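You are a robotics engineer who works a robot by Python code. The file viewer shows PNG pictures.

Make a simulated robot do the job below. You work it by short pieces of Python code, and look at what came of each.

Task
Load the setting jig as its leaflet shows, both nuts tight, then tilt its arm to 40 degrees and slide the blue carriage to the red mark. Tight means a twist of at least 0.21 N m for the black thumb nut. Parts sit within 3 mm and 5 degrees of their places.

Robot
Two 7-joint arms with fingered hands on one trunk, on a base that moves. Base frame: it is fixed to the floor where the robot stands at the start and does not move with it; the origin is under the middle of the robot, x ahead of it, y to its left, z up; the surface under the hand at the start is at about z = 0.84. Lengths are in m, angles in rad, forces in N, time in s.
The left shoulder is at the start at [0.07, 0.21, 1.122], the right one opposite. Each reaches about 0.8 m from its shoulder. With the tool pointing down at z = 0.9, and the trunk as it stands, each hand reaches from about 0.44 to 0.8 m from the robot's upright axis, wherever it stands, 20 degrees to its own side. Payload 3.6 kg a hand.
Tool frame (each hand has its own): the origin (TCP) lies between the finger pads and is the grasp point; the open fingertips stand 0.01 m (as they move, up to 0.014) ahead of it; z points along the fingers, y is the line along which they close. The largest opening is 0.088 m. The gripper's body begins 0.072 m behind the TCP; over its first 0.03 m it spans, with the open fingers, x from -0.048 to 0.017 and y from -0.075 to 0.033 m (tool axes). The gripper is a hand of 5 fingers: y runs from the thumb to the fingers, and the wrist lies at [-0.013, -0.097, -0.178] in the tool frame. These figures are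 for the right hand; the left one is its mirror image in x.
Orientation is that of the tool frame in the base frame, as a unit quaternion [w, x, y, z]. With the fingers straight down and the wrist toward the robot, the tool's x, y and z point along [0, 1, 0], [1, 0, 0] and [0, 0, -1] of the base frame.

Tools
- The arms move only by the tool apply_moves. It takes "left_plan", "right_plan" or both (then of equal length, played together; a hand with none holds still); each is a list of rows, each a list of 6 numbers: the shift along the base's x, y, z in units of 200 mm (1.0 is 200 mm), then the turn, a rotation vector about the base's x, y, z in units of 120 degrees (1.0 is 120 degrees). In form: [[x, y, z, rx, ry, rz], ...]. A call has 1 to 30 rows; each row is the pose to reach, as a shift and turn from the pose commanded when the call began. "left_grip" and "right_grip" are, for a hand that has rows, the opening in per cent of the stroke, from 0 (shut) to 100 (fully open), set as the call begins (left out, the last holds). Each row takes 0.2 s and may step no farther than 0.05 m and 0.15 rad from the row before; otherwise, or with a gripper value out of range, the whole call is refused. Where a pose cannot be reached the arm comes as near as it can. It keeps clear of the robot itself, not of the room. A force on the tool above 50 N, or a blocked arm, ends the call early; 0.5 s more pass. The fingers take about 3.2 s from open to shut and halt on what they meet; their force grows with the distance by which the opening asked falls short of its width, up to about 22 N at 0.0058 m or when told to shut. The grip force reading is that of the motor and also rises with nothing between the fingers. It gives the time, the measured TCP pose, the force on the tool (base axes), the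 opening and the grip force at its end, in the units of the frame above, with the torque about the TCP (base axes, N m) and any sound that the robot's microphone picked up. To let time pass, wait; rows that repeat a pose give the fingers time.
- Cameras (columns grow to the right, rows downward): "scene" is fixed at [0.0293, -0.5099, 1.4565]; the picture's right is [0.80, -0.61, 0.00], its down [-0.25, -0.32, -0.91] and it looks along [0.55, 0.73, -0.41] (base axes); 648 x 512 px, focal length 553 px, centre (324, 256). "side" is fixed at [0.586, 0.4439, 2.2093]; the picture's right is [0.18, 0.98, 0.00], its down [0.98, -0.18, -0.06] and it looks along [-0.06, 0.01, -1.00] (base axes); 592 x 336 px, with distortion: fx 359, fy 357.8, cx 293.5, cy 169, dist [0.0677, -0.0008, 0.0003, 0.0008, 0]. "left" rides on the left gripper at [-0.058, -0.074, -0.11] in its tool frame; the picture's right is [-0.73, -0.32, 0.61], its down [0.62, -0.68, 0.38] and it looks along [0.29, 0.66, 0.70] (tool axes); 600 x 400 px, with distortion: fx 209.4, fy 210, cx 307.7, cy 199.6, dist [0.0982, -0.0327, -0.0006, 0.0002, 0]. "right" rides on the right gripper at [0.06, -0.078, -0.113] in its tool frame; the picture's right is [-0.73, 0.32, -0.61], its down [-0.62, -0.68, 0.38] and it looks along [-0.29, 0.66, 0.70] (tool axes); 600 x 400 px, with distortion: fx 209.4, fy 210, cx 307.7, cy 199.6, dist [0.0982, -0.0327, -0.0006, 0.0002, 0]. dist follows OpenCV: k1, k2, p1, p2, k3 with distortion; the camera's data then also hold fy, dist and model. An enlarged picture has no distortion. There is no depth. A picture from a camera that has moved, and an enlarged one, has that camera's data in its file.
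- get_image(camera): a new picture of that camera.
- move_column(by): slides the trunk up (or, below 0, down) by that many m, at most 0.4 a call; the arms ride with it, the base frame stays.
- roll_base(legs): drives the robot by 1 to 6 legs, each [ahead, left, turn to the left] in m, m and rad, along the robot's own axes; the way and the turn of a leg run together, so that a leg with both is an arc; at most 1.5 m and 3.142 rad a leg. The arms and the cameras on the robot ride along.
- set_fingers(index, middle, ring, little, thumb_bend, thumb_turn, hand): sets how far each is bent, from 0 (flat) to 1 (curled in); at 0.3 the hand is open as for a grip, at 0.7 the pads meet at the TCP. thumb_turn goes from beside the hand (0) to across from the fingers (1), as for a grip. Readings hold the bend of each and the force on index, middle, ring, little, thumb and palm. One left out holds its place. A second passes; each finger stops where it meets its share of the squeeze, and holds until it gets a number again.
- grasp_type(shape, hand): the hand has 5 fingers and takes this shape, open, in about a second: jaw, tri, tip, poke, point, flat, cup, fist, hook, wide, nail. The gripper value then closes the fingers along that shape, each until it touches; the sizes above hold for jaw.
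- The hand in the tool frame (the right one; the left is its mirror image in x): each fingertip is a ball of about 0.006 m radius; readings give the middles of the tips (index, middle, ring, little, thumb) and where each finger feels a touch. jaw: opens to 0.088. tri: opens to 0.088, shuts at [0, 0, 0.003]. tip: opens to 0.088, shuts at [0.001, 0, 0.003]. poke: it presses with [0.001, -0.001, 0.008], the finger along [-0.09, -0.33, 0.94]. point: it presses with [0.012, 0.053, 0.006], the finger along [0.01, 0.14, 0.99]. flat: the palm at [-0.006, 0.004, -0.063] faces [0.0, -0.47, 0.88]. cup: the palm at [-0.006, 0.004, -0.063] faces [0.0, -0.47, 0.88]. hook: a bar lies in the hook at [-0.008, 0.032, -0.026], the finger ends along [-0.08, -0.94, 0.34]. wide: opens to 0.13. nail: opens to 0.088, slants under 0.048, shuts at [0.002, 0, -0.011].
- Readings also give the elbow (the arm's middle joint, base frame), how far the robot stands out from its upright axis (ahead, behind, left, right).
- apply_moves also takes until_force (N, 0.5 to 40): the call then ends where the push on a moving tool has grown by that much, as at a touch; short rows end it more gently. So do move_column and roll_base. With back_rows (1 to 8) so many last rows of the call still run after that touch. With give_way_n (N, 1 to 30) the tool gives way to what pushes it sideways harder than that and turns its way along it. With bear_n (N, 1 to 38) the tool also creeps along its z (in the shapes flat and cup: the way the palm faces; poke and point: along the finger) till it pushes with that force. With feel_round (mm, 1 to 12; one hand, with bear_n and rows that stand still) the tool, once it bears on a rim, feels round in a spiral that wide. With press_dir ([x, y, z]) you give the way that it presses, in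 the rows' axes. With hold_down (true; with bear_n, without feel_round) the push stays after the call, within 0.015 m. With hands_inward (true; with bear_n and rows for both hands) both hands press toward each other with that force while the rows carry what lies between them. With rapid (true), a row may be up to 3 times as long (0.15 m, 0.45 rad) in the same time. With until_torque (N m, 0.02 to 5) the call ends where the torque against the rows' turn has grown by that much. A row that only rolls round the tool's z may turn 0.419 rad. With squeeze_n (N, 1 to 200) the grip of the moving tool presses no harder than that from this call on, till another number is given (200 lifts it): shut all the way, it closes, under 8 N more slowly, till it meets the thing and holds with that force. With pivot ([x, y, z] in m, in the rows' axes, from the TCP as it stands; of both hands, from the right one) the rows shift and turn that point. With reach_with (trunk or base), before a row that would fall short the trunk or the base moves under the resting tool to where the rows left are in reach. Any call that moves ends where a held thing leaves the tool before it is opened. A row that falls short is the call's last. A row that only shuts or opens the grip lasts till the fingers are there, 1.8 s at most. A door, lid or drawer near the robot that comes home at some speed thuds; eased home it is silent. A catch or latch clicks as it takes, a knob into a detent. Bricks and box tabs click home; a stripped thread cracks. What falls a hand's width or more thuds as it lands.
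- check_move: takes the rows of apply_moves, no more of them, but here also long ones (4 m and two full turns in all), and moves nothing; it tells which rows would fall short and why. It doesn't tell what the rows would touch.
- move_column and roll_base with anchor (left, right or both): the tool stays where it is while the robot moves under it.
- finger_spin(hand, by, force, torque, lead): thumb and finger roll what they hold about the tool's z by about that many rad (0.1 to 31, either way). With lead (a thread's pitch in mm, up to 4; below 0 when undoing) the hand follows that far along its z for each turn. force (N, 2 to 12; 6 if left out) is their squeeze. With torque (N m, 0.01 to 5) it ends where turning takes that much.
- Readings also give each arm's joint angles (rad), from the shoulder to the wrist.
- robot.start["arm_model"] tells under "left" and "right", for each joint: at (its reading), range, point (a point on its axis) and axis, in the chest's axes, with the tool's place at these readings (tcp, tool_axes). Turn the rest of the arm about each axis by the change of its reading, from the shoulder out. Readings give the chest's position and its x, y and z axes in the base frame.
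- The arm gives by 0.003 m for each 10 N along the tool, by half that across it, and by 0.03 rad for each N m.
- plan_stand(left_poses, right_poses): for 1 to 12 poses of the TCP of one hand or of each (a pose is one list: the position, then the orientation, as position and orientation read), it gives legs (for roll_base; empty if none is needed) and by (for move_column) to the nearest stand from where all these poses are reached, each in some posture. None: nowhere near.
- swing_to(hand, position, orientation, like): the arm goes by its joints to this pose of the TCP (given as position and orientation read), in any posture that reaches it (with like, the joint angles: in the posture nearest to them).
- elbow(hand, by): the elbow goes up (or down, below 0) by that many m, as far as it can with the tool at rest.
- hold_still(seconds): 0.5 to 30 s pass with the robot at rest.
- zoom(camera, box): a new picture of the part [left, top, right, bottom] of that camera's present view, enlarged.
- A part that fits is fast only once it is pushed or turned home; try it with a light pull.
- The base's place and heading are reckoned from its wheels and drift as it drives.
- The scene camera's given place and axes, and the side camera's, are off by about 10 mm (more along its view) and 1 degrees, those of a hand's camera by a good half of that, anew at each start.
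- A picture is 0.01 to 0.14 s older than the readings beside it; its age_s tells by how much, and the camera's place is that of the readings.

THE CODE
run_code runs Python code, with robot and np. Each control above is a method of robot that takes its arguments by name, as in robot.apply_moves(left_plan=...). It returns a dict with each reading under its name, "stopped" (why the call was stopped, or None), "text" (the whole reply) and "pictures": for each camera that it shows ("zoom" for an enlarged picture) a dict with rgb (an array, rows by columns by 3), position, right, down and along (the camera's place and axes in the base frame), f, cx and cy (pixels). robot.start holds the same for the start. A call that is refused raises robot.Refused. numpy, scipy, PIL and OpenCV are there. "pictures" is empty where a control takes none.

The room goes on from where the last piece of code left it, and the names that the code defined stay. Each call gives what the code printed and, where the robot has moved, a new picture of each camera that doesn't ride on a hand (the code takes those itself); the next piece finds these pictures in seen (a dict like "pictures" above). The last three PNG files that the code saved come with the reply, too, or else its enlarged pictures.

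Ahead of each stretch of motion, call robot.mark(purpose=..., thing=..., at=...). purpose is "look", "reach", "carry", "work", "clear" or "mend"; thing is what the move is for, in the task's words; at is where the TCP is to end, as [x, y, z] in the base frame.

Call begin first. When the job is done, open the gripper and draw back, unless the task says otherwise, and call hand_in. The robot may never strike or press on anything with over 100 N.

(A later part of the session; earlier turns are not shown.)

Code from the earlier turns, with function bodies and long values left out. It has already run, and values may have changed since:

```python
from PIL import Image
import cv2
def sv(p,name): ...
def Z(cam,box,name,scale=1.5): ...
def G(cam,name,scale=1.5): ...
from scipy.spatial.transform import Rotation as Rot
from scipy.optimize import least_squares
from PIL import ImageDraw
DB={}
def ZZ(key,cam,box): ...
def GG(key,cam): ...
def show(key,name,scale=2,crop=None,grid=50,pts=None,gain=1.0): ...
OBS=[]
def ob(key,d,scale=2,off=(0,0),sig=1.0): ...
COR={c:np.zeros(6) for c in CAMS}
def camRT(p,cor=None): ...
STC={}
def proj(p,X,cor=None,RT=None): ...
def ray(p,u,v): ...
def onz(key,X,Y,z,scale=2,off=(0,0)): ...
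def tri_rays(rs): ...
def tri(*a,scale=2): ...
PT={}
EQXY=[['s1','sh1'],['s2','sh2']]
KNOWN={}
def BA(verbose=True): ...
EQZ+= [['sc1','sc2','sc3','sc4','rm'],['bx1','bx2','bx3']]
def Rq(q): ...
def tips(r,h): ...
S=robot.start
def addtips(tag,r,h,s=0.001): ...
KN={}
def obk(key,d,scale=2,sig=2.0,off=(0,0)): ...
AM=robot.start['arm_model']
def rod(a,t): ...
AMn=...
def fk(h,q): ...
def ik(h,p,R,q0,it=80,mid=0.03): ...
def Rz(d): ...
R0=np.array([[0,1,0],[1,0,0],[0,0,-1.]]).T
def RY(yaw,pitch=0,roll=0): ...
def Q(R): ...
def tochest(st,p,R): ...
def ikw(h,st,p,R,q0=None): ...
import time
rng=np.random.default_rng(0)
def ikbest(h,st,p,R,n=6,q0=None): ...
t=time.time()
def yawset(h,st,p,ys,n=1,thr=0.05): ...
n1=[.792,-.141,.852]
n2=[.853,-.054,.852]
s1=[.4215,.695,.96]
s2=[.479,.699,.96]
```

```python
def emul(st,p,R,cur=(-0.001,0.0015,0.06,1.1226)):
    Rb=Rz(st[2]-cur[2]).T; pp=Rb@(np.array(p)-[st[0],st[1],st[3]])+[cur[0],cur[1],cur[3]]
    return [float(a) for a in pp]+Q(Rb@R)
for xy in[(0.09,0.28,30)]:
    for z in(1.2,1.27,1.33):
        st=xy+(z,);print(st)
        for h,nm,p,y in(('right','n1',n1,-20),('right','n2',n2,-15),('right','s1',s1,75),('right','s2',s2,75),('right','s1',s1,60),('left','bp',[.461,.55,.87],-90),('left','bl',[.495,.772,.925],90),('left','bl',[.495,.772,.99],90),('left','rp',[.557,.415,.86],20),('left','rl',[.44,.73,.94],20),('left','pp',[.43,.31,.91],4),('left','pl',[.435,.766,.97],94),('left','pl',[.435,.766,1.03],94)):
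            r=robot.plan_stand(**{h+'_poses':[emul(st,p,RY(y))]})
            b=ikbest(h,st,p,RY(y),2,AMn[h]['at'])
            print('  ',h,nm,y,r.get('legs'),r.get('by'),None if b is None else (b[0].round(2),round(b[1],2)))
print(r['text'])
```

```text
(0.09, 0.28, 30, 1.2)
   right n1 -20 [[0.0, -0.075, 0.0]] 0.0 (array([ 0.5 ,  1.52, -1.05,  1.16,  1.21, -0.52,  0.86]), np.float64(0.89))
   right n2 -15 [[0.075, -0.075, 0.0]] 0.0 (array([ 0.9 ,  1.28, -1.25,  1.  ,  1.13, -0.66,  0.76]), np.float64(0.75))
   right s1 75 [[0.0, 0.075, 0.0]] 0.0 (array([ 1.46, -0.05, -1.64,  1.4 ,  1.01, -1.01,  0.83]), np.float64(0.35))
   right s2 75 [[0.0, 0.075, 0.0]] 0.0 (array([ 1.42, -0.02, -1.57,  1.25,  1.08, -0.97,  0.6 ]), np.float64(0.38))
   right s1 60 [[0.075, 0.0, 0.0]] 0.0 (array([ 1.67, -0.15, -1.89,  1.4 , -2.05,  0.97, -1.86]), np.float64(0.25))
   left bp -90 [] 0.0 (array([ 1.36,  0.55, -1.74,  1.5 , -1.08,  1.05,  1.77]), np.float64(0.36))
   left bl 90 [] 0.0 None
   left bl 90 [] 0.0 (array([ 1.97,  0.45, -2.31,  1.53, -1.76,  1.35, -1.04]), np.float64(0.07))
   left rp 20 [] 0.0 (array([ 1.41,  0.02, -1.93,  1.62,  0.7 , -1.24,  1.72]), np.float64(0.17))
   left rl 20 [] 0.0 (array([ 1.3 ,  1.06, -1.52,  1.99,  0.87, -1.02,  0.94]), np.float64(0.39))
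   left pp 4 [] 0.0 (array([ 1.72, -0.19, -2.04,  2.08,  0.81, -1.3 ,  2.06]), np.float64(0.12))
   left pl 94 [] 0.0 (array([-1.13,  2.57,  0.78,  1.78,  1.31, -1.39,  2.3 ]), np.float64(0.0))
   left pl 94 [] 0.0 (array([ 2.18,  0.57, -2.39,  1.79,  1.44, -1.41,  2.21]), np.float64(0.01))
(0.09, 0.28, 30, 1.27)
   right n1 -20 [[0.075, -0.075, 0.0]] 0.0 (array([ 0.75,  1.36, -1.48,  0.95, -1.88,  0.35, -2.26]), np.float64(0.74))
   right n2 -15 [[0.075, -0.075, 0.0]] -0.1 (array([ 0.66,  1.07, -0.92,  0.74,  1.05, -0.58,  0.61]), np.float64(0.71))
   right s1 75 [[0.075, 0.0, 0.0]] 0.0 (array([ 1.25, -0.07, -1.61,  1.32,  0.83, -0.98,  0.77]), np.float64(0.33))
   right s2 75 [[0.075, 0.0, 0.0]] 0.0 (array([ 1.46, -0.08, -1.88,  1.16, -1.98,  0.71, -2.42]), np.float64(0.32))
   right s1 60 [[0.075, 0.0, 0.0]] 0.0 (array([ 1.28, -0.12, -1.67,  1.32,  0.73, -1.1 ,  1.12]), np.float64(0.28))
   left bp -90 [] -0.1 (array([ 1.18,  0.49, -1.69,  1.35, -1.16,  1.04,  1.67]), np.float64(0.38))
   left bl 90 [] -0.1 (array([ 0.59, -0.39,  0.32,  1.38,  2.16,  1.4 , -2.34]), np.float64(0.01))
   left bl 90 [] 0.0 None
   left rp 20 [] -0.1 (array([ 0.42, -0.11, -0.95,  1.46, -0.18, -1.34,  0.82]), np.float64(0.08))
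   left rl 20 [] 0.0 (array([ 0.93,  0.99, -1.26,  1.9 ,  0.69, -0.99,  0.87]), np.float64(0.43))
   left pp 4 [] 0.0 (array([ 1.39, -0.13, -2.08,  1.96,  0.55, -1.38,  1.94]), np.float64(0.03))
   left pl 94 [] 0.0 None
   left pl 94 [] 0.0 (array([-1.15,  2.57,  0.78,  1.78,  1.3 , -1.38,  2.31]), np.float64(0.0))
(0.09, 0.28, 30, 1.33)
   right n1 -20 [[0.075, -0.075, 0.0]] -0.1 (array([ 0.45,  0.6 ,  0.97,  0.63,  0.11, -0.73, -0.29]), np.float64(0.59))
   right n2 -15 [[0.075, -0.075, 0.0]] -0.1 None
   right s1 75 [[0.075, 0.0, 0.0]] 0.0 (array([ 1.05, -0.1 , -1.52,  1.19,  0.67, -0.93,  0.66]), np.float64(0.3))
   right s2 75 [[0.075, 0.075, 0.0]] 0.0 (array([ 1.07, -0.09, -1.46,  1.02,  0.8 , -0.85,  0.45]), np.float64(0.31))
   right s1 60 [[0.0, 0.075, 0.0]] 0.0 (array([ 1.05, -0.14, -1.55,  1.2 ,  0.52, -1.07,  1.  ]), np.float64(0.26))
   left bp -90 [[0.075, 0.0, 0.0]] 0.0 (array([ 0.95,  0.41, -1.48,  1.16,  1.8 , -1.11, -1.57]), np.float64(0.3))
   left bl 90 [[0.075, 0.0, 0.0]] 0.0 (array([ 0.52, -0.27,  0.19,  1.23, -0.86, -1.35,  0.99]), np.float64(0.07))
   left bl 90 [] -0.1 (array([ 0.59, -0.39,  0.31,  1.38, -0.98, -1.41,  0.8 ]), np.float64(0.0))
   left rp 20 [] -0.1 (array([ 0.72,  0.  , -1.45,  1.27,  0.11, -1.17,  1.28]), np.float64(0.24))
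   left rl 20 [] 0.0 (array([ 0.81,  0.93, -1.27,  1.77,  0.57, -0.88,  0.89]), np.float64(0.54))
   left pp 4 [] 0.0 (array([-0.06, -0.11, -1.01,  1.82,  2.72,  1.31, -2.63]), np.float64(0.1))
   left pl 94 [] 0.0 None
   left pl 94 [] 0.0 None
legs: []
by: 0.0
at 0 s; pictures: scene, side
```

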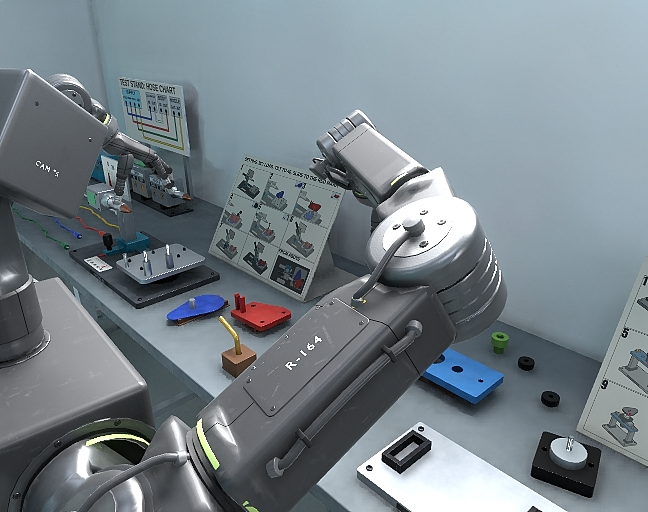

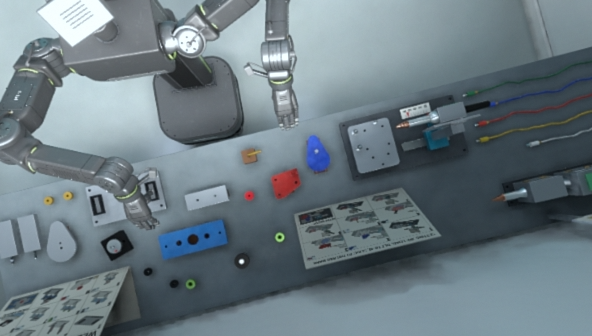

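```python
def zon(key,X,Y,xy,scale=2):
    T,d=ray(key,(X+.5)/scale,(Y+.5)/scale); t=(np.array(xy[:2])-T[:2])@d[:2]/(d[:2]@d[:2]); return T+t*d
print('nest top',zon('scene_jig',486,597,PT['s1']),zon('scene_jig',749,511,PT['s2']),zon('scene_jig',228,505,PT['post']))
print('blue top',zon('scene_parts',306,286,PT['knob']),PT['knob'])
print('table',tri(('scene_parts',178,454),('L0_parts',410,679)),tri(('scene_parts',648,264),('side_parts',843,405)))
print('red bottom',zon('scene_parts',940,497,onz('scene_parts',936,453,PT['h1'][2])),PT['h1'])
print('fork',tri(('scene_parts',762,180),('side_parts',609,404),('L0_parts',354,265)),tri(('scene_parts',709,151),('side_parts',667,390),('L0_parts',313,298)))
print('block hole',tri(('scene_parts',729,705),('side_parts',195,224),('L0_parts',909,225)))
print('pin end',tri(('scene_parts',560,372),('side_parts',319,175),('L0_parts',722,273)))
print('pin bend',tri(('scene_parts',708,545),('side_parts',192,215),('L0_parts',889,180)))
print('cone',tri(('scene_jig',915,271),('side_jig',587,528)),tri(('scene_jig',400,500),('side_jig',402,186)))
def blob(key,X,Y,r=9,scale=2):
    a=np.asarray(DB[key]['rgb']).astype(float).mean(2);u=int(X/scale);v=int(Y/scale);w=a[v-r:v+r+1,u-r:u+r+1]
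    lo=np.percentile(w,15);hi=np.percentile(w,55);m=np.clip((hi-w)/(hi-lo)*2-0.5,0,1);yy,xx=np.mgrid[v-r:v+r+1,u-r:u+r+1]
    return ((m*xx).sum()/m.sum()+.5)*scale-.5,((m*yy).sum()/m.sum()+.5)*scale-.5
conepx=[blob('side_jig',*c) for c in[(400,188),(577,143),(645,319),(638,421),(586,529),(485,460),(429,374)]]
def contour(key,mask,up=4):
    m=cv2.resize(mask.astype(np.float32),None,fx=up,fy=up,interpolation=cv2.INTER_CUBIC)>0
    cs,_=cv2.findContours(m.astype(np.uint8),cv2.RETR_EXTERNAL,cv2.CHAIN_APPROX_NONE);c=max(cs,key=cv2.contourArea)[:,0,:]
    return (c+.5)/up
def back(key,uv,z):
    out=[]
    for u,v in uv: T,d=ray(key,u,v); out.append(T+d*(z-T[2])/d[2])
    return np.array(out)
a=np.asarray(DB['side_parts']['rgb']).astype(float)
cb=contour('side_parts',a[...,2]-a[...,1]-65)
def sdtear(P,c,th,R1,R2,L):
    d=np.array([np.cos(th),np.sin(th)]);q=P[:,:2]-c;y=q@d;x=np.abs(q@[-d[1],d[0]])
    b=(R1-R2)/L;a=np.sqrt(1-b*b);k=-b*x+a*y
    return np.where(k<0,np.hypot(x,y)-R1,np.where(k>a*L,np.hypot(x,y-L)-R2,a*x+b*y-R1))
def fitblue():
    zb=zon('scene_parts',306,286,PT['knob'])[2]; zn=zon('scene_jig',486,597,PT['s1'])[2]
    P=back('side_parts',cb[::8],zb)
    s=least_squares(lambda x:sdtear(P,x[:2],*x[2:]),[.5,.55,np.pi,.044,.02,.075]);x=s.x
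    cones=np.array([onz('side_jig',*c,zn+0.002) for c in conepx])
    s2=least_squares(lambda y:sdtear(cones,y[:2],y[2],*x[3:])-y[3],[.46,.77,0.07,.005]);y=s2.x
    kn=(Rz(-np.degrees(x[2]))@(PT['knob']-[x[0],x[1],zb]))
    tgt=np.array([y[0],y[1],zn+0.002])+Rz(np.degrees(y[2]))@kn
    print('blue',x,np.degrees(x[2]),'rms',np.std(s.fun),'zb',zb);print('nest',y,np.degrees(y[2]),s2.fun,'zn',zn);print('knob local',kn,'target knob top',tgt)
    return x,y,kn,tgt,cones
bx,ny,kn,tgt,cones=fitblue()
```

```text
nest top [0.4213 0.695  0.901 ] [0.4792 0.6993 0.9008] [0.398  0.7739 0.9007]
blue top [0.461  0.5499 0.8565] [0.4613 0.5498 0.8789]
table (array([0.4117, 0.5219, 0.8405]), [0.0002305868229427769, 0.00023058682294279268]) (array([0.5443, 0.5299, 0.8412]), [0.00015653429974046734, 0.00015653429974056917])
red bottom [0.5287 0.3665 0.855 ] [0.5398 0.3801 0.8667]
fork (array([0.5304, 0.4408, 0.9056]), [0.0005457918154568177, 0.0007542185156578993, 0.0010127733599451778]) (array([0.5291, 0.462 , 0.9057]), [0.0003794572168561796, 0.0004109960743584932, 0.0005081162819631558])
block hole (array([0.4344, 0.2968, 0.8751]), [8.06231948435817e-05, 0.00015496809007488718, 0.0001162107682420061])
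pin end (array([0.4307, 0.3505, 0.9318]), [0.00018975552048971397, 0.0002951392285322598, 0.00023480020842094474])
pin bend (array([0.4345, 0.2994, 0.9121]), [0.00036973089605441364, 0.001064698376450623, 0.0012544290424924894])
cone (array([0.5535, 0.7762, 0.909 ]), [0.00010702177987034921, 0.00010702177987031532]) (array([0.4202, 0.7336, 0.9092]), [4.377316426940997e-05, 4.377316426923193e-05])
blue [0.4931 0.552  3.2141 0.044  0.0201 0.076 ] 184.15643911498606 rms 7.832362575912544e-05 zb 0.8565490642917811
nest [0.4532 0.7699 0.073  0.0046] 4.18460914406374 [ 0.      0.     -0.     -0.0001  0.0001 -0.0001 -0.    ] zn 0.9010432937629039
knob local [ 0.0319 -0.0001  0.0224] target knob top [0.485  0.7721 0.9254]
at 0 s; pictures: none, as the robot has not moved
```

```python
def chk(h,st,wps,cur=None,r0=None,full=False):
    r0=r0 or S; cur=cur or (-0.001,0.0015,0.06,1.1226)
    p0=np.array(r0[h+'_position']);Rc=Rq(r0[h+'_orientation']);rows=[]
    for p,R in wps:
        e=emul(st,p,R,cur); rows.append([float(a) for a in np.r_[(np.array(e[:3])-p0)/0.2,Rot.from_matrix(Rq(e[3:])@Rc.T).as_rotvec()/np.radians(120)]])
    try: r=robot.check_move(**{h+'_plan':rows})
    except robot.Refused as ex: return 'REF '+str(ex)
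    return r if full else r['text']
kp=np.array([.461,.55,.872]);kl=np.array([.485,.772,.918]);up=np.array([0,0,1.])
def bluepath(a):
    return [(kp+.08*up,RY(a)),(kp,RY(a)),(kp+.06*up,RY(a)),(kp*.8+kl*.2+.12*up,RY(a+60)),(kp*.5+kl*.5+.11*up,RY(a+120)),(kl+.09*up,RY(a+180)),(kl,RY(a+180))]
t=time.time()
for st in[(0.09,0.28,30,1.2),(0.09,0.28,30,1.3),(0.05,0.35,0,1.25)]:
    print(st,chk('left',st,bluepath(-90)))
print(time.time()-t)
st=(0.09,0.28,30,1.2)
print(chk('right',st,[(n1+.1*up,RY(-20)),(n1,RY(-20)),(n1+.15*up,RY(-20)),([.65,.3,1.05],RY(30)),(s1+.06*up,RY(75)),(s1,RY(75)),(s2,RY(75)),([.65,.3,1.05],RY(30)),(n2,RY(-15))]))
```

```text
(0.09, 0.28, 30, 1.2) every row is in reach
left fingertips at the last pose, as now bent (base frame): [[0.614, 0.27, 0.839], [0.603, 0.278, 0.838], [0.59, 0.285, 0.841], [0.578, 0.29, 0.857], [0.56, 0.187, 0.84]]
(0.09, 0.28, 30, 1.3) every row is in reach
left fingertips at the last pose, as now bent (base frame): [[0.614, 0.27, 0.739], [0.603, 0.278, 0.738], [0.59, 0.285, 0.741], [0.578, 0.29, 0.757], [0.56, 0.187, 0.74]]
(0.05, 0.35, 0, 1.25) left hand would fall short: row 6, 7 (row 6: joint 3, 6 at its end (1 is at the shoulder); short by 0.069 m and 0.646 rad; another posture of the arm reaches the last pose; with reach_with the robot looks for a place from which the rows are in reach)
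left fingertips at the last pose, as now bent (base frame): [[0.437, 0.472, 0.789], [0.423, 0.473, 0.788], [0.409, 0.473, 0.791], [0.396, 0.471, 0.807], [0.432, 0.373, 0.79]]
2.355578899383545
every row is in reach
right fingertips at the last pose, as now bent (base frame): [[0.53, -0.7, 0.773], [0.521, -0.711, 0.772], [0.511, -0.721, 0.775], [0.501, -0.729, 0.791], [0.457, -0.634, 0.774]]
at 0 s; pictures: scene, side
```

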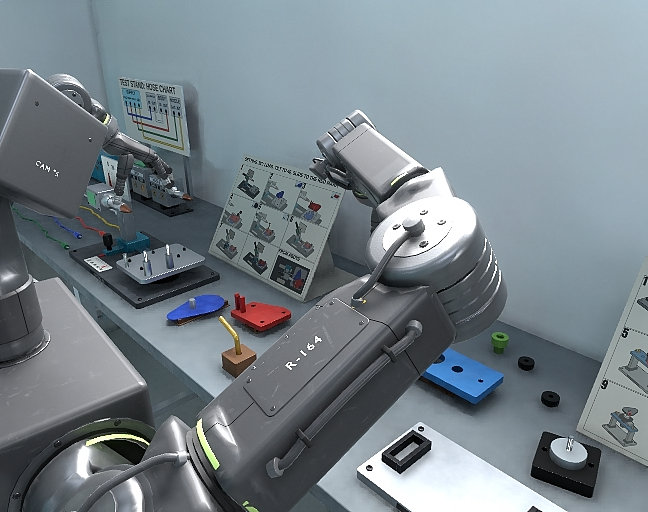

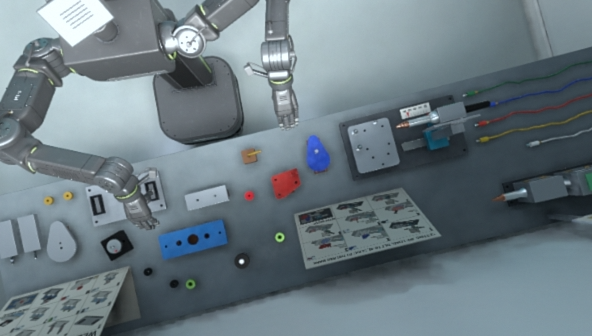

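```python
def c1(*a,**k): return chk(*a,**k).split('\n')[0][:170]
rp=np.array([.557,.415,.863]);rl=np.array([.44,.73,.945]);pp=np.array([.434,.31,.917]);pq=np.array([.435,.768,.97])
rest=[(kl+[.02,-.03,.08],RY(90)),(rp+.12*up,RY(20)),(rp,RY(20)),(rp+.13*up,RY(20)),(rl+.05*up,RY(20)),(rl,RY(20)),(rl+.08*up,RY(20))]
pin=[(pp+.08*up,RY(4)),(pp,RY(4)),(pp+.1*up,RY(4)),(pq+.085*up,RY(94)),(pq,RY(94))]
for xy in[(0.07,0.28,30),(0.05,0.26,30),(0.07,0.28,35)]:
  for z in(1.2,1.3):
    st=xy+(z,);print(st)
    for a in(-80,-90,-105): print('  blue',a,c1('left',st,bluepath(a)))
    print('  red',c1('left',st,bluepath(-90)+rest))
    print('  pin',c1('left',st,rest[-2:]+pin))
    print('  n1',c1('right',st,[(n1+.15*up,RY(-20)),(n1,RY(-20)),(n1+.1*up,RY(-20)),([.65,.3,1.05],RY(30)),(s1+.06*up,RY(75)),(s1,RY(75)),(s1,RY(50)),(s1,RY(100))]))
    print('  n2',c1('right',st,[(n2+.15*up,RY(-15)),(n2,RY(-15)),(n2+.1*up,RY(-15)),([.65,.3,1.05],RY(30)),(s2+.06*up,RY(75)),(s2,RY(75)),(s2,RY(50)),(s2,RY(100))]))
print('leaflet', tri(('scene_floor',997,336),('L0_parts',290,78)), onz('scene_floor',685,175,0.842))
```

```text
(0.07, 0.28, 30, 1.2)
  blue -80 every row is in reach
  blue -90 every row is in reach
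  blue -105 every row is in reach
  red every row is in reach
  pin left hand would fall short: row 3, 4, 5, 6, 7 (row 3: joint 1, 2 at its end (1 is at the shoulder); short by 0.231 m and 0.157 rad; another posture of the arm reaches the
  n1 every row is in reach
  n2 right hand would fall short: row 8 (row 8: joint 7 at its end (1 is at the shoulder); short by 0.001 m and 0.175 rad; another posture of the arm reaches the last pose; wi
(0.07, 0.28, 30, 1.3)
  blue -80 every row is in reach
  blue -90 every row is in reach
  blue -105 every row is in reach
  red every row is in reach
  pin every row is in reach
  n1 right hand would fall short: row 8 (row 8: joint 7 at its end (1 is at the shoulder); short by 0.0 m and 0.052 rad; another posture of the arm reaches the last pose; with
  n2 right hand would fall short: row 2, 8 (row 2: joint 7 at its end (1 is at the shoulder); short by 0.013 m and 0.0 rad; another posture of the arm reaches the last pose; w
(0.05, 0.26, 30, 1.2)
  blue -80 every row is in reach
  blue -90 every row is in reach
  blue -105 every row is in reach
  red left hand would fall short: row 9 (row 9: the arm would meet the other arm; short by 0.233 m and 0.873 rad; another posture of the arm reaches the last pose; with reach_w
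  pin left hand would fall short: row 3, 4, 5, 6, 7 (row 3: joint 1, 2 at its end (1 is at the shoulder); short by 0.227 m and 0.14 rad; another posture of the arm reaches the 
  n1 right hand would fall short: row 8 (row 8: joint 7 at its end (1 is at the shoulder); short by 0.0 m and 0.122 rad; another posture of the arm reaches the last pose; with
  n2 right hand would fall short: row 8 (row 8: joint 7 at its end (1 is at the shoulder); short by 0.001 m and 0.262 rad; another posture of the arm reaches the last pose; wi
(0.05, 0.26, 30, 1.3)
  blue -80 every row is in reach
  blue -90 every row is in reach
  blue -105 every row is in reach
  red every row is in reach
  pin left hand would fall short: row 1, 2, 3, 4, 5, 6, 7 (row 1: joint 1, 2 at its end (1 is at the shoulder); short by 0.035 m and 0.017 rad; another posture of the arm reach
  n1 right hand would fall short: row 8 (row 8: joint 7 at its end (1 is at the shoulder); short by 0.001 m and 0.14 rad; another posture of the arm reaches the last pose; wit
  n2 right hand would fall short: row 2, 8 (row 2: joint 7 at its end (1 is at the shoulder); short by 0.044 m and 0.0 rad; another posture of the arm reaches the last pose; w
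(0.07, 0.28, 35, 1.2)
  blue -80 every row is in reach
  blue -90 every row is in reach
  blue -105 every row is in reach
  red left hand would fall short: row 9, 10, 11, 12 (row 9: the arm would meet the other arm; short by 0.311 m and 1.152 rad; another posture of the arm reaches the last pose; 
  pin left hand would fall short: row 3, 4, 5, 6, 7 (row 3: joint 1, 2 at its end (1 is at the shoulder); short by 0.278 m and 0.192 rad; another posture of the arm reaches the
  n1 right hand would fall short: row 1, 2, 3, 4 (row 1: joint 3, 6 at its end (1 is at the shoulder); short by 0.389 m and 0.454 rad; another posture of the arm reaches the l
  n2 right hand would fall short: row 8 (row 8: joint 7 at its end (1 is at the shoulder); short by 0.0 m and 0.122 rad; another posture of the arm reaches the last pose; with
(0.07, 0.28, 35, 1.3)
  blue -80 every row is in reach
  blue -90 every row is in reach
  blue -105 every row is in reach
  red every row is in reach
  pin every row is in reach
  n1 every row is in reach
  n2 right hand would fall short: row 2, 8 (row 2: joint 7 at its end (1 is at the shoulder); short by 0.007 m and 0.0 rad; another posture of the arm reaches the last pose; w
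leaflet (array([0.6829, 0.4252, 0.8438]), [0.00021075107372253655, 0.00021075107372276768]) [0.6518 0.8414 0.842 ]
at 0 s; pictures: scene, side
```

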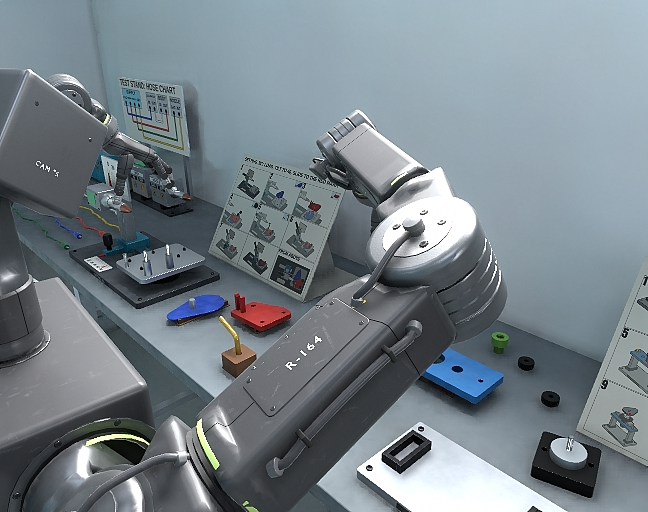

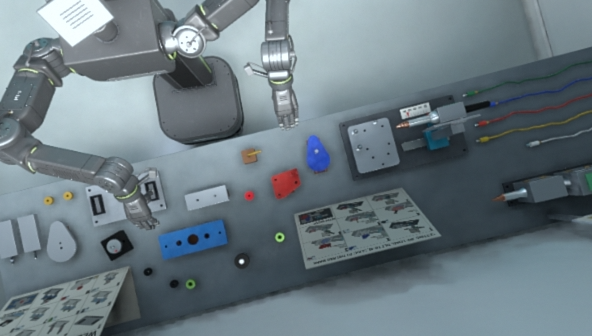

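```python
ST={'r':S,'stand':0}
def upd(r,h=None):
    ST['r']=r
    print('t',r['time'],'stopped',r['stopped'])
    for hh in([h] if isinstance(h,str) else (h or [])):
        R=Rq(r[hh+'_orientation'])
        print(' ',hh,r[hh+'_position'],'yaw %.1f'%np.degrees(np.arctan2(R[1,1],R[0,1])),'z',R[:,2].round(3),'F',r[hh+'_contact_force'],'T',r[hh+'_wrist_torque'],'gap',r[hh+'_finger_gap'],'ff',r[hh+'_finger_force'],r[hh+'_finger forces'])
    ex=[(k,v) for k,v in r.items() if k not in S]
    if ex: print(' ',ex)
    return r
robot.mark(purpose='reach',thing='blue plate',at=[0.461,0.55,0.872])
upd(robot.move_column(by=0.18))
th=np.radians(30);V=np.array([[np.sin(th),-(1-np.cos(th))],[1-np.cos(th),np.sin(th)]])/th
al=np.linalg.solve(V,[0.071,0.279])
r=upd(robot.roll_base(legs=[[float(al[0]),float(al[1]),float(th)]]),['left','right'])
print(r['text'])
```

```text
t 2.9 stopped None
t 5.5 stopped None
  left [0.1515, 0.8457, 1.3511] yaw 30.4 z [ 0.001 -0.003 -1.   ] F [0.8, 0.0, 0.0] T [0.02, -0.01, -0.02] gap 0.0878 ff 0.1 [0.1, 0.0, 0.0, 0.0, 0.0, 0.1]
  right [0.5496, 0.5883, 1.3153] yaw 30.4 z [-0.002 -0.003 -1.   ] F [-0.1, 0.1, 0.0] T [0.02, 0.02, 0.02] gap 0.0876 ff 0.1 [0.0, 0.0, 0.1, 0.0, 0.1, 0.0]
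time: 5.5
left_position: [0.1515, 0.8457, 1.3511]
left_orientation: [0.001, 0.497, 0.868, -0.001]
left_contact_force: [0.8, 0.0, 0.0]
left_wrist_torque: [0.02, -0.01, -0.02]
left_finger_gap: 0.0878
left_finger_force: 0.1
left_shape: jaw
left_bend: [0.3, 0.3, 0.3, 0.3, 0.3, 0.97]
left_finger forces: [0.1, 0.0, 0.0, 0.0, 0.0, 0.1]
left_fingertips: [[-0.0045, 0.0492, 0.0021], [0.0083, 0.0507, 0.0032], [0.0234, 0.0499, 0.0001], [0.036, 0.0483, -0.0159], [0.0002, -0.0499, 0.0002]]
left_joint angles: [0.803, 2.101, -0.335, 1.951, 2.021, -1.257, 0.176]
left_elbow: [-0.1865, 0.6852, 1.4248]
right_position: [0.5496, 0.5883, 1.3153]
right_orientation: [0.0, 0.497, 0.868, -0.002]
right_contact_force: [-0.1, 0.1, 0.0]
right_wrist_torque: [0.02, 0.02, 0.02]
right_finger_gap: 0.0876
right_finger_force: 0.1
right_shape: jaw
right_bend: [0.3, 0.3, 0.3, 0.3, 0.3, 0.97]
right_finger forces: [0.0, 0.0, 0.1, 0.0, 0.1, 0.0]
right_fingertips: [[0.0053, 0.0498, 0.0019], [-0.0089, 0.0496, 0.0029], [-0.0228, 0.0499, -0.0005], [-0.0362, 0.048, -0.0158], [-0.0007, -0.0501, 0.0004]]
right_joint angles: [2.1, 0.216, -1.688, 1.405, -1.66, 1.414, -1.939]
right_elbow: [0.4824, 0.2314, 1.4539]
trunk travel left (down, up): [-0.838, 0.102]
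robot x, y, heading: [0.0744, 0.2774, 0.531]
stands out: [0.633, 0.267, 0.553, 0.308]
chest position: [0.0727, 0.2841, 1.302]
chest axes: [[0.8634, 0.5045, -0.0025], [-0.5045, 0.8634, -0.0033], [0.0005, 0.0042, 1.0]]
at 5 s; pictures: scene, side
```

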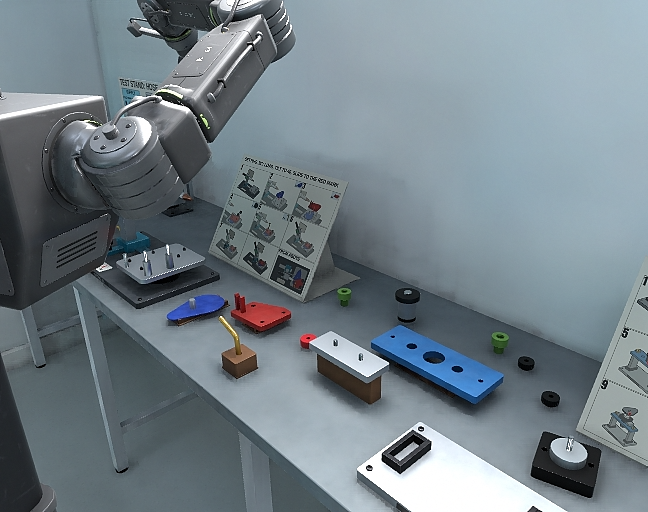

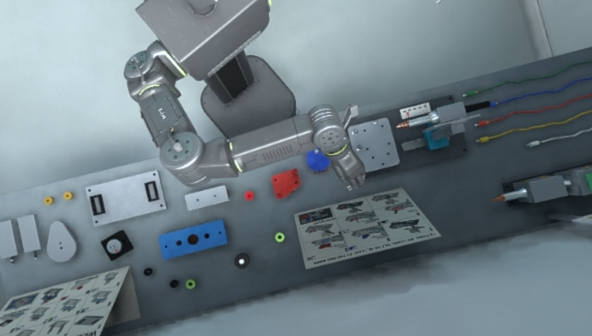

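```python
ST['stand']=1; COR['st1']=np.zeros(6); STC[1]=np.array([0.4,0.45,0.95])
def s2w(X,st=None,cor=None):
    st=ST['stand'] if st is None else st
    if not st: return np.array(X)
    s=(cor or COR)['st%d'%st]; return (np.array(X)-STC[st])@Rot.from_rotvec(s[3:]).as_matrix().T+STC[st]+s[:3]
def w2s(X,st=None):
    st=ST['stand'] if st is None else st
    if not st: return np.array(X)
    s=COR['st%d'%st]; return (np.array(X)-STC[st]-s[:3])@Rot.from_rotvec(s[3:]).as_matrix()+STC[st]
def ZZ(key,cam,box):
    r=robot.zoom(camera=cam,box=[int(round(b)) for b in box]); p=dict(r['pictures']['zoom']); p['cam']=cam; p['stand']=ST['stand']; DB[key]=p; return p
def GG(key,cam):
    r=robot.get_image(camera=cam); p=dict(r['pictures'][cam]); p['cam']=cam; p['stand']=ST['stand']; p['rd']={k:v for k,v in r.items() if k not in('pictures',)}; DB[key]=p; return p
SZ={'scene':(648,512),'side':(592,336),'left':(600,400),'right':(600,400)}
def ZAT(key,cam,X,mag=6,full=None):
    full=full or GG('_f',cam); u,v=proj(full,X); W,H=SZ[cam]; w,h=W/mag,H/mag
    l=min(max(u-w/2,0),W-w);t=min(max(v-h/2,0),H-h); return ZZ(key,cam,[l,t,l+w,t+h])
def addtips(tag,r,h,s=0.001):
    for a,t in zip('IMRLT',tips(r,h)): KN[tag+a]=(t,s,ST['stand'])
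for d in(KN,KNOWN):
    for n in d: d[n]=tuple(d[n][:2])+(0,)
GRP={}   # picture key -> pose group (small pose error per group)
def BA(verbose=True,show_pts=()):
    cnt={}
    for o in OBS: cnt[o[1]]=cnt.get(o[1],0)+1
    names=[n for n in cnt if cnt[n]>=2 or n in KNOWN]
    obs=[o for o in OBS if o[1] in names]
    X0=[PT[n] if n in PT else s2w(KNOWN[n][0],KNOWN[n][2]) if n in KNOWN else tri_rays([ray(o[0],o[2],o[3]) for o in obs if o[1]==n])[0] for n in names]
    cs=list(COR.keys()); nc=len(cs); ix={n:i for i,n in enumerate(names)}
    x0=np.concatenate([COR[c] for c in cs]+X0)
    vk=lambda k:(DB[k]['cam'],tuple(DB[k]['position']),tuple(DB[k]['along']),DB[k].get('stand',0) if DB[k]['cam'] in('left','right') else 0)
    views={}
    for o in obs: views.setdefault(vk(o[0]),o[0])
    vl=list(views); vi=np.array([vl.index(vk(o[0])) for o in obs]); pi=np.array([ix[o[1]] for o in obs])
    xy=[];sg=[]
    for k,n,u,v,s in obs:
        p=DB[k];R,T=camRT(p);d=R.T@ray(p,u,v)[1];xy.append(d[:2]/d[2]);dist=np.linalg.norm(X0[ix[n]]-T)
        sg.append(np.hypot(0.6*s/p['f'],(np.hypot(0.0004,0.0012*dist) if p['cam'] in('left','right') else 0.0002)/dist))
    xy=np.array(xy);sg=np.array(sg)
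    def un(x): return {c:x[6*i:6*i+6] for i,c in enumerate(cs)},x[6*nc:].reshape(-1,3)
    def res(x):
        cor,P=un(x); RT=[camRT(DB[views[v]],cor) for v in vl];Rs=np.array([a for a,b in RT]);Ts=np.array([b for a,b in RT])
        q=np.einsum('ni,nij->nj',P[pi]-Ts[vi],Rs[vi]); r=list(((q[:,:2]/q[:,2:]-xy)/sg[:,None]).ravel())
        for c in cs:
            if c.startswith('st'): r+=list(cor[c]/np.array([.02,.02,.0015,.003,.003,.03])); continue
            f=1 if c in('scene','side') else 0.55
            r+=list(cor[c][:3]/(np.array([.007,.007,.02])*f))+list(cor[c][3:]/(0.012*f))
        for g in EQZ:
            g=[ix[n] for n in g if n in ix]
            for n in g[1:]: r.append((P[n][2]-P[g[0]][2])/0.0003)
        for g in EQXY:
            g=[ix[n] for n in g if n in ix]
            for n in g[1:]: r+=list((P[n][:2]-P[g[0]][:2])/0.0002)
        for n,(X,s,st) in KNOWN.items():
            if n in ix: r+=list((P[ix[n]]-s2w(X,st,cor))/s)
        return np.array(r)
    s=least_squares(res,x0,x_scale=0.001,loss='soft_l1',f_scale=2,max_nfev=30)
    cor,P=un(s.x); COR.update({c:v.copy() for c,v in cor.items()}); PT.update({n:P[i].copy() for n,i in ix.items()})
    C=np.linalg.inv(s.jac.T@s.jac); sd=np.sqrt(np.diag(C))
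    if verbose:
        for i,c in enumerate(cs): print(c,COR[c],sd[6*i:6*i+6])
        for n in show_pts: print(n,PT[n],'stand:',w2s(PT[n]))
        r=res(s.x); print('rms',np.sqrt(np.mean(r[:2*len(obs)]**2)))
        for i,o in enumerate(obs):
            if np.abs(r[2*i:2*i+2]).max()>2.5: print('  big',o[0],o[1],r[2*i:2*i+2])
# landmarks: radius, polarity (-1 dark, +1 bright)
LM=dict(h1=(.0045,-1),h2=(.0045,-1),h3=(.0057,-1),rd=(.004,-1),bp1=(.0045,-1),bp5=(.0045,-1),bp2=(.01,-1),bp4=(.01,-1),dm=(.008,1),g1=(.007,-1),g2=(.007,-1),b1=(.005,-1),b2=(.005,-1),b3=(.005,-1))
for i,c in enumerate(conepx):
    ob('side_jig',{'c%d'%i:c}); LM['c%d'%i]=(.0045,-1); PT['c%d'%i]=onz('side_jig',*c,0.9042)
EQZ.append(['c%d'%i for i in range(7)])
CAND={}
def auto(tag,cam,names,search=0.008,out='z1.png'):
    full=GG(tag+'_full',cam);W,H=SZ[cam];tiles=[];CAND.clear()
    for n in names:
        R,T=camRT(full);X=PT[n]
        if (X-T)@R[:,2]<0.03: continue
        q=(X-T)@R
        if np.hypot(*q[:2])/q[2]>1.6: continue
        u,v=proj(full,X)
        if not(4<u<W-4 and 4<v<H-4): continue
        k=tag+'_'+n;p=ZAT(k,cam,X,6,full);u,v=proj(p,X);rad,pol=LM.get(n,(.005,0))
        pxm=p['f']/q[2];rr=int((rad*1.6+search)*pxm)+3
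        rgb=np.asarray(p['rgb']);pad=np.pad(rgb,((rr+60,rr+60),(rr+60,rr+60),(0,0)),mode='edge');u0,v0=int(u)-rr,int(v)-rr
        w=pad[v0+rr+60:v0+3*rr+60,u0+rr+60:u0+3*rr+60]
        if w.shape[:2]!=(2*rr,2*rr): continue
        g=cv2.GaussianBlur(w.astype(np.float32).max(2),(0,0),0.8)*(-pol if pol else 1);found=None
        if pol:
            s_=rad*pxm*0.6;dog=cv2.GaussianBlur(g,(0,0),s_)-cv2.GaussianBlur(g,(0,0),s_*2)
            yy,xx=np.mgrid[:2*rr,:2*rr];dog[np.hypot(xx-rr,yy-rr)>search*pxm]=1e9
            y,x=np.unravel_index(dog.argmin(),dog.shape);dd=np.hypot(xx-x,yy-y)
            lo=np.median(g[dd<rad*pxm*.5]);hi=np.median(g[(dd>rad*pxm*1.4)&(dd<rad*pxm*1.9)])
            m=((g<lo*.45+hi*.55)&(dd<rad*pxm*2)).astype(np.uint8);cs_,_=cv2.findContours(m,cv2.RETR_EXTERNAL,cv2.CHAIN_APPROX_NONE)
            if cs_:
                c=cv2.convexHull(max(cs_,key=cv2.contourArea));M=cv2.moments(c)
                if M['m00']>4: found=(M['m10']/M['m00']+.5,M['m01']/M['m00']+.5)
        sc=240/(2*rr);im=Image.fromarray(np.clip(w*(200/max(w.max(),60)),0,255).astype(np.uint8)).resize((240,240),Image.BICUBIC);d=ImageDraw.Draw(im)
        a,b=(u-u0)*sc,(v-v0)*sc;d.line([(a-4,b),(a+4,b)],fill=(0,255,0));d.line([(a,b-4),(a,b+4)],fill=(0,255,0));d.text((3,3),n,fill=(255,255,0))
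        if found:
            d.line([tuple((q_[0]+.5)*sc) for q_ in c]+[tuple((c[0][0]+.5)*sc)],fill=(255,0,255));a,b=found[0]*sc,found[1]*sc;d.ellipse([a-2,b-2,a+2,b+2],fill=(255,0,255))
        CAND[n]=dict(key=k,uv=None if not found else (found[0]+u0,found[1]+v0),org=(u0,v0),sc=sc,i=len(tiles));tiles.append(im)
    M=Image.new('RGB',(1200,240*max(1,(len(tiles)+4)//5)))
    for i,t in enumerate(tiles): M.paste(t,(240*(i%5),240*(i//5)))
    M.save(out); return dict(CAND)
def take(C,names=None,skip=(),man={}):
    for n,c in C.items():
        if n in man:
            X,Y=man[n];uv=((X+.5-240*(c['i']%5))/c['sc']+c['org'][0],(Y+.5-240*(c['i']//5))/c['sc']+c['org'][1])
        elif n in skip or (names is not None and n not in names) or c['uv'] is None: continue
        else: uv=c['uv']
        OBS[:]=[o for o in OBS if not(o[0]==c['key'] and o[1]==n)];OBS.append((c['key'],n,uv[0],uv[1],1.0))
ALL=list(LM)+['knob','s1','s2','post','noz']
Ca=auto('L1','left',ALL,0.012,'z1.png');Cb=auto('R1','right',ALL,0.012,'z2.png');Cc=auto('S1','scene',ALL,0.003,'z3.png')
print(DB['L1_full']['rd'])
```

```text
{'stopped': None, 'text': 'taken', 'taken': ''}
at 5 s; pictures: z1.png, z2.png, z3.png
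```

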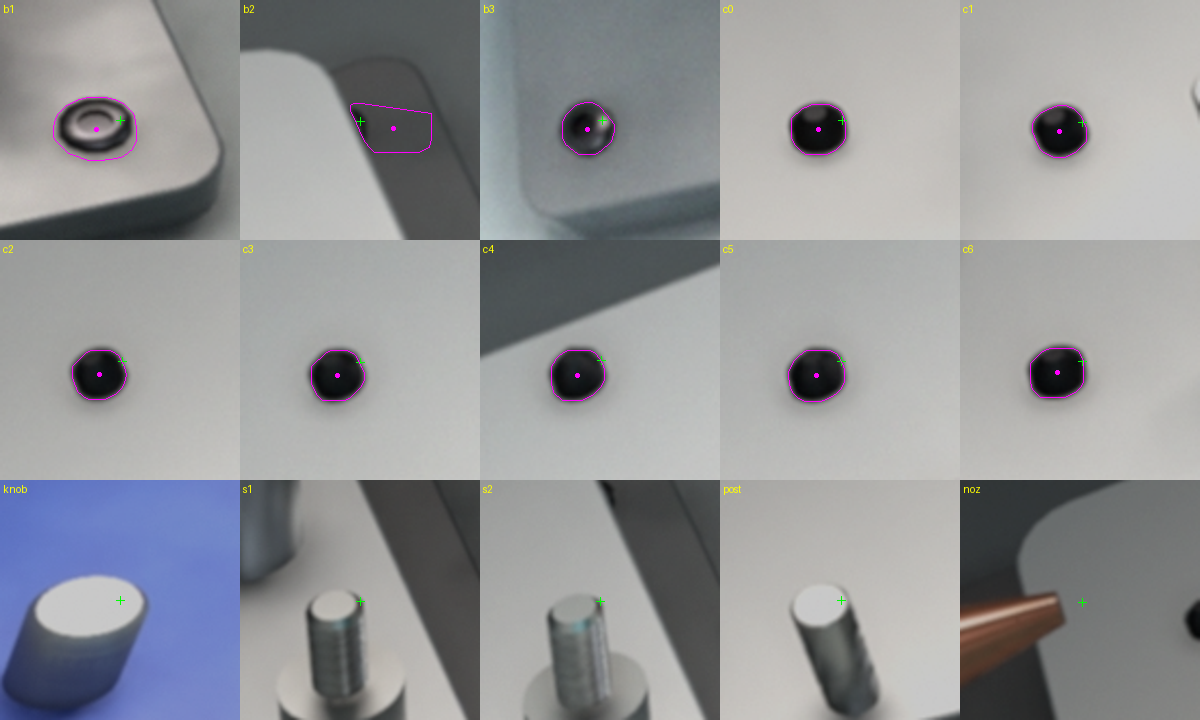

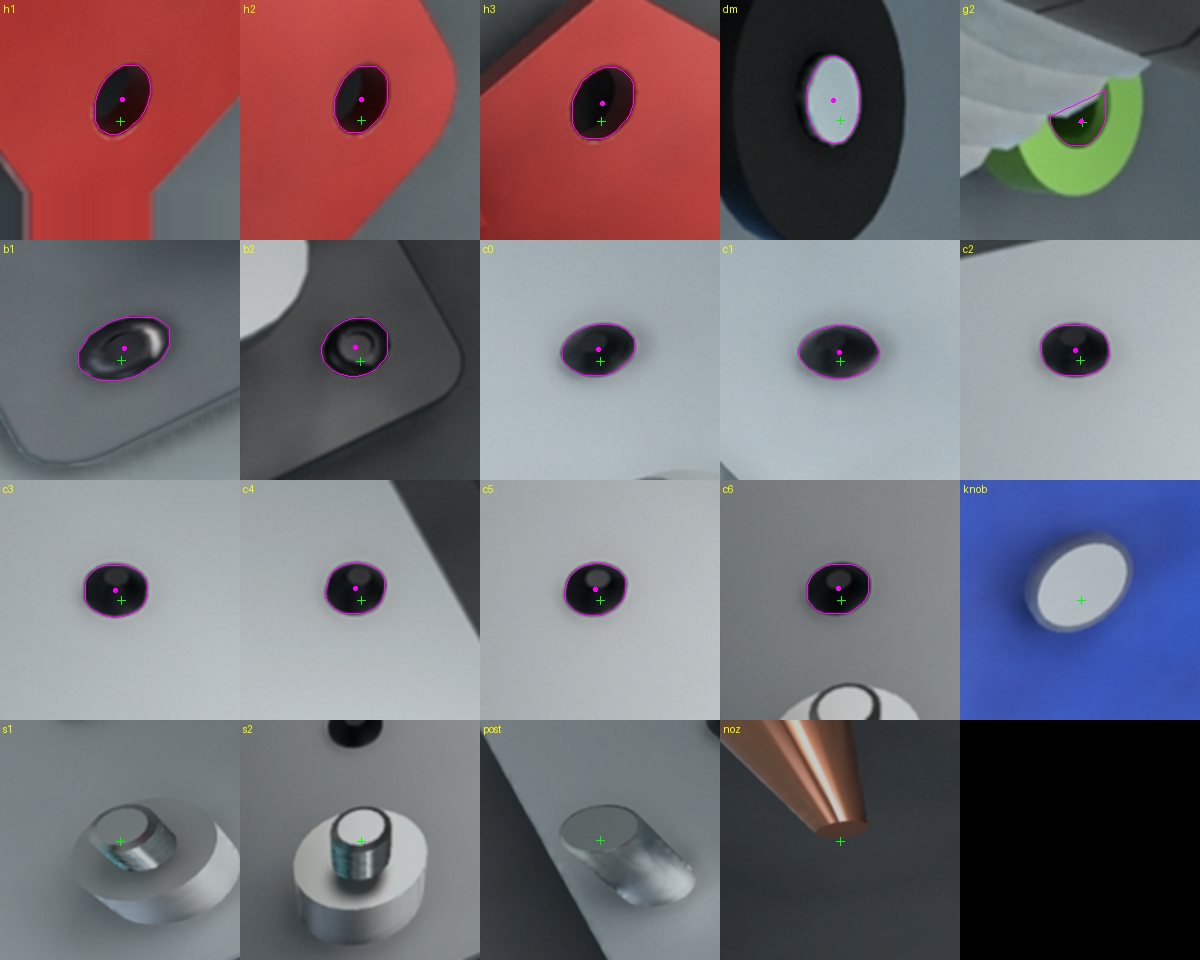

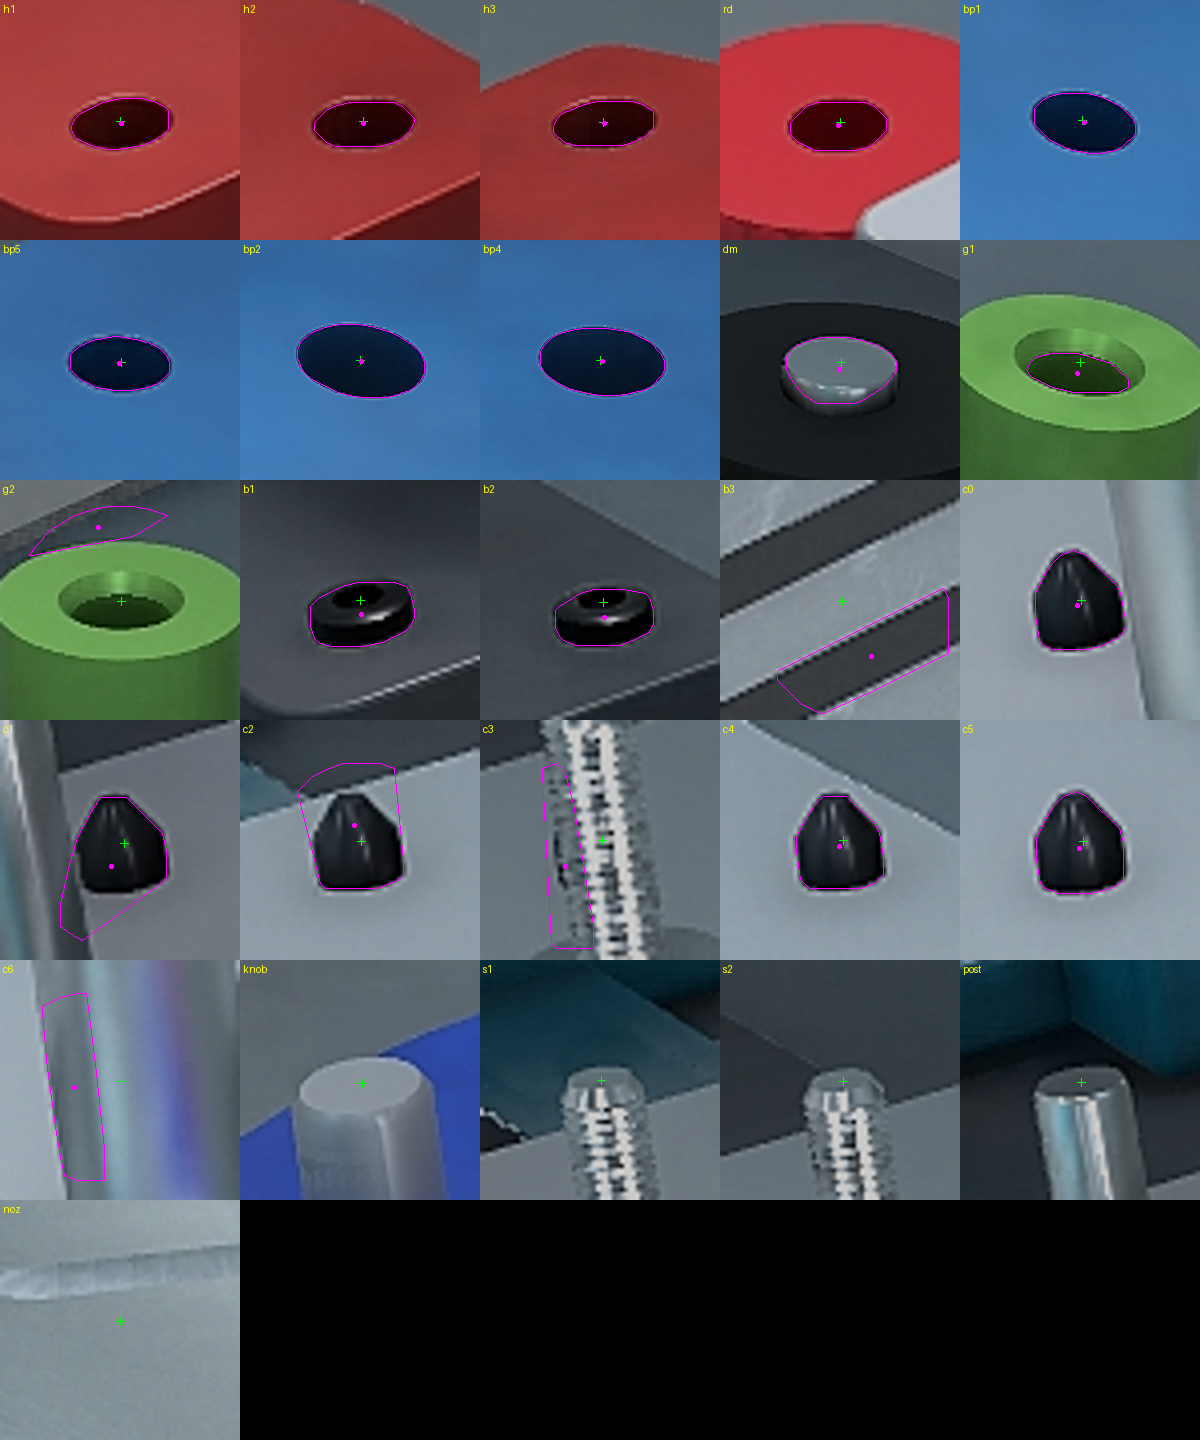

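```python
take(Ca,skip=['b2','b1','b3'],man=dict(b1=(96,122),knob=(90,606),s1=(334,606),s2=(574,608),post=(820,605),noz=(1061,608)))
take(Cb,skip=['g2','b1','b2'],man=dict(b2=(357,344),knob=(1081,584),s1=(120,827),s2=(361,828),post=(598,829),noz=(841,829)))
take(Cc,names=['h1','h2','h3','rd','bp1','bp5','bp2','bp4','c0','c4','c5'],man=dict(dm=(841,363),g2=(121,600)))
BA(True,['knob','s1','s2','h1','n1'])
ZAT('L1_arm','left',[.44,1.0,1.04],2.6);ZAT('R1_arm','right',[.44,1.0,1.04],2.6)
show('L1_arm','z1.png',gain=1.2);show('R1_arm','z2.png',gain=1.2);show('L1_full','z3.png',gain=1.2)
```

```text
scene [-0.0084 -0.0088 -0.0138  0.0037  0.0086  0.0259] [0.0022 0.0017 0.0024 0.0016 0.0021 0.0014]
side [-0.0019 -0.0029 -0.0046 -0.0053 -0.0014 -0.0035] [0.0024 0.0024 0.0025 0.0021 0.002  0.002 ]
left [ 0.0039 -0.0017 -0.0196 -0.0069 -0.0093  0.003 ] [0.0008 0.0008 0.0008 0.002  0.0019 0.0016]
right [-0.0021 -0.0001  0.0008 -0.0016  0.0024 -0.0047] [0.0008 0.0008 0.001  0.0027 0.0025 0.0019]
st1 [-0.0015 -0.003   0.0008  0.0007 -0.0014 -0.002 ] [0.0012 0.0013 0.0009 0.0021 0.0022 0.0016]
knob [0.4613 0.5496 0.8791] stand: [0.4625 0.5527 0.8782]
s1 [0.4213 0.6949 0.9628] stand: [0.4224 0.698  0.9618]
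s2 [0.4793 0.6992 0.9628] stand: [0.4803 0.7024 0.9618]
h1 [0.5399 0.3799 0.8668] stand: [0.5414 0.3831 0.8659]
n1 [ 0.7926 -0.141   0.8579] stand: [ 0.7951 -0.1372  0.857 ]
rms 0.3192596021893706
at 5 s; pictures: z1.png, z2.png, z3.png
```

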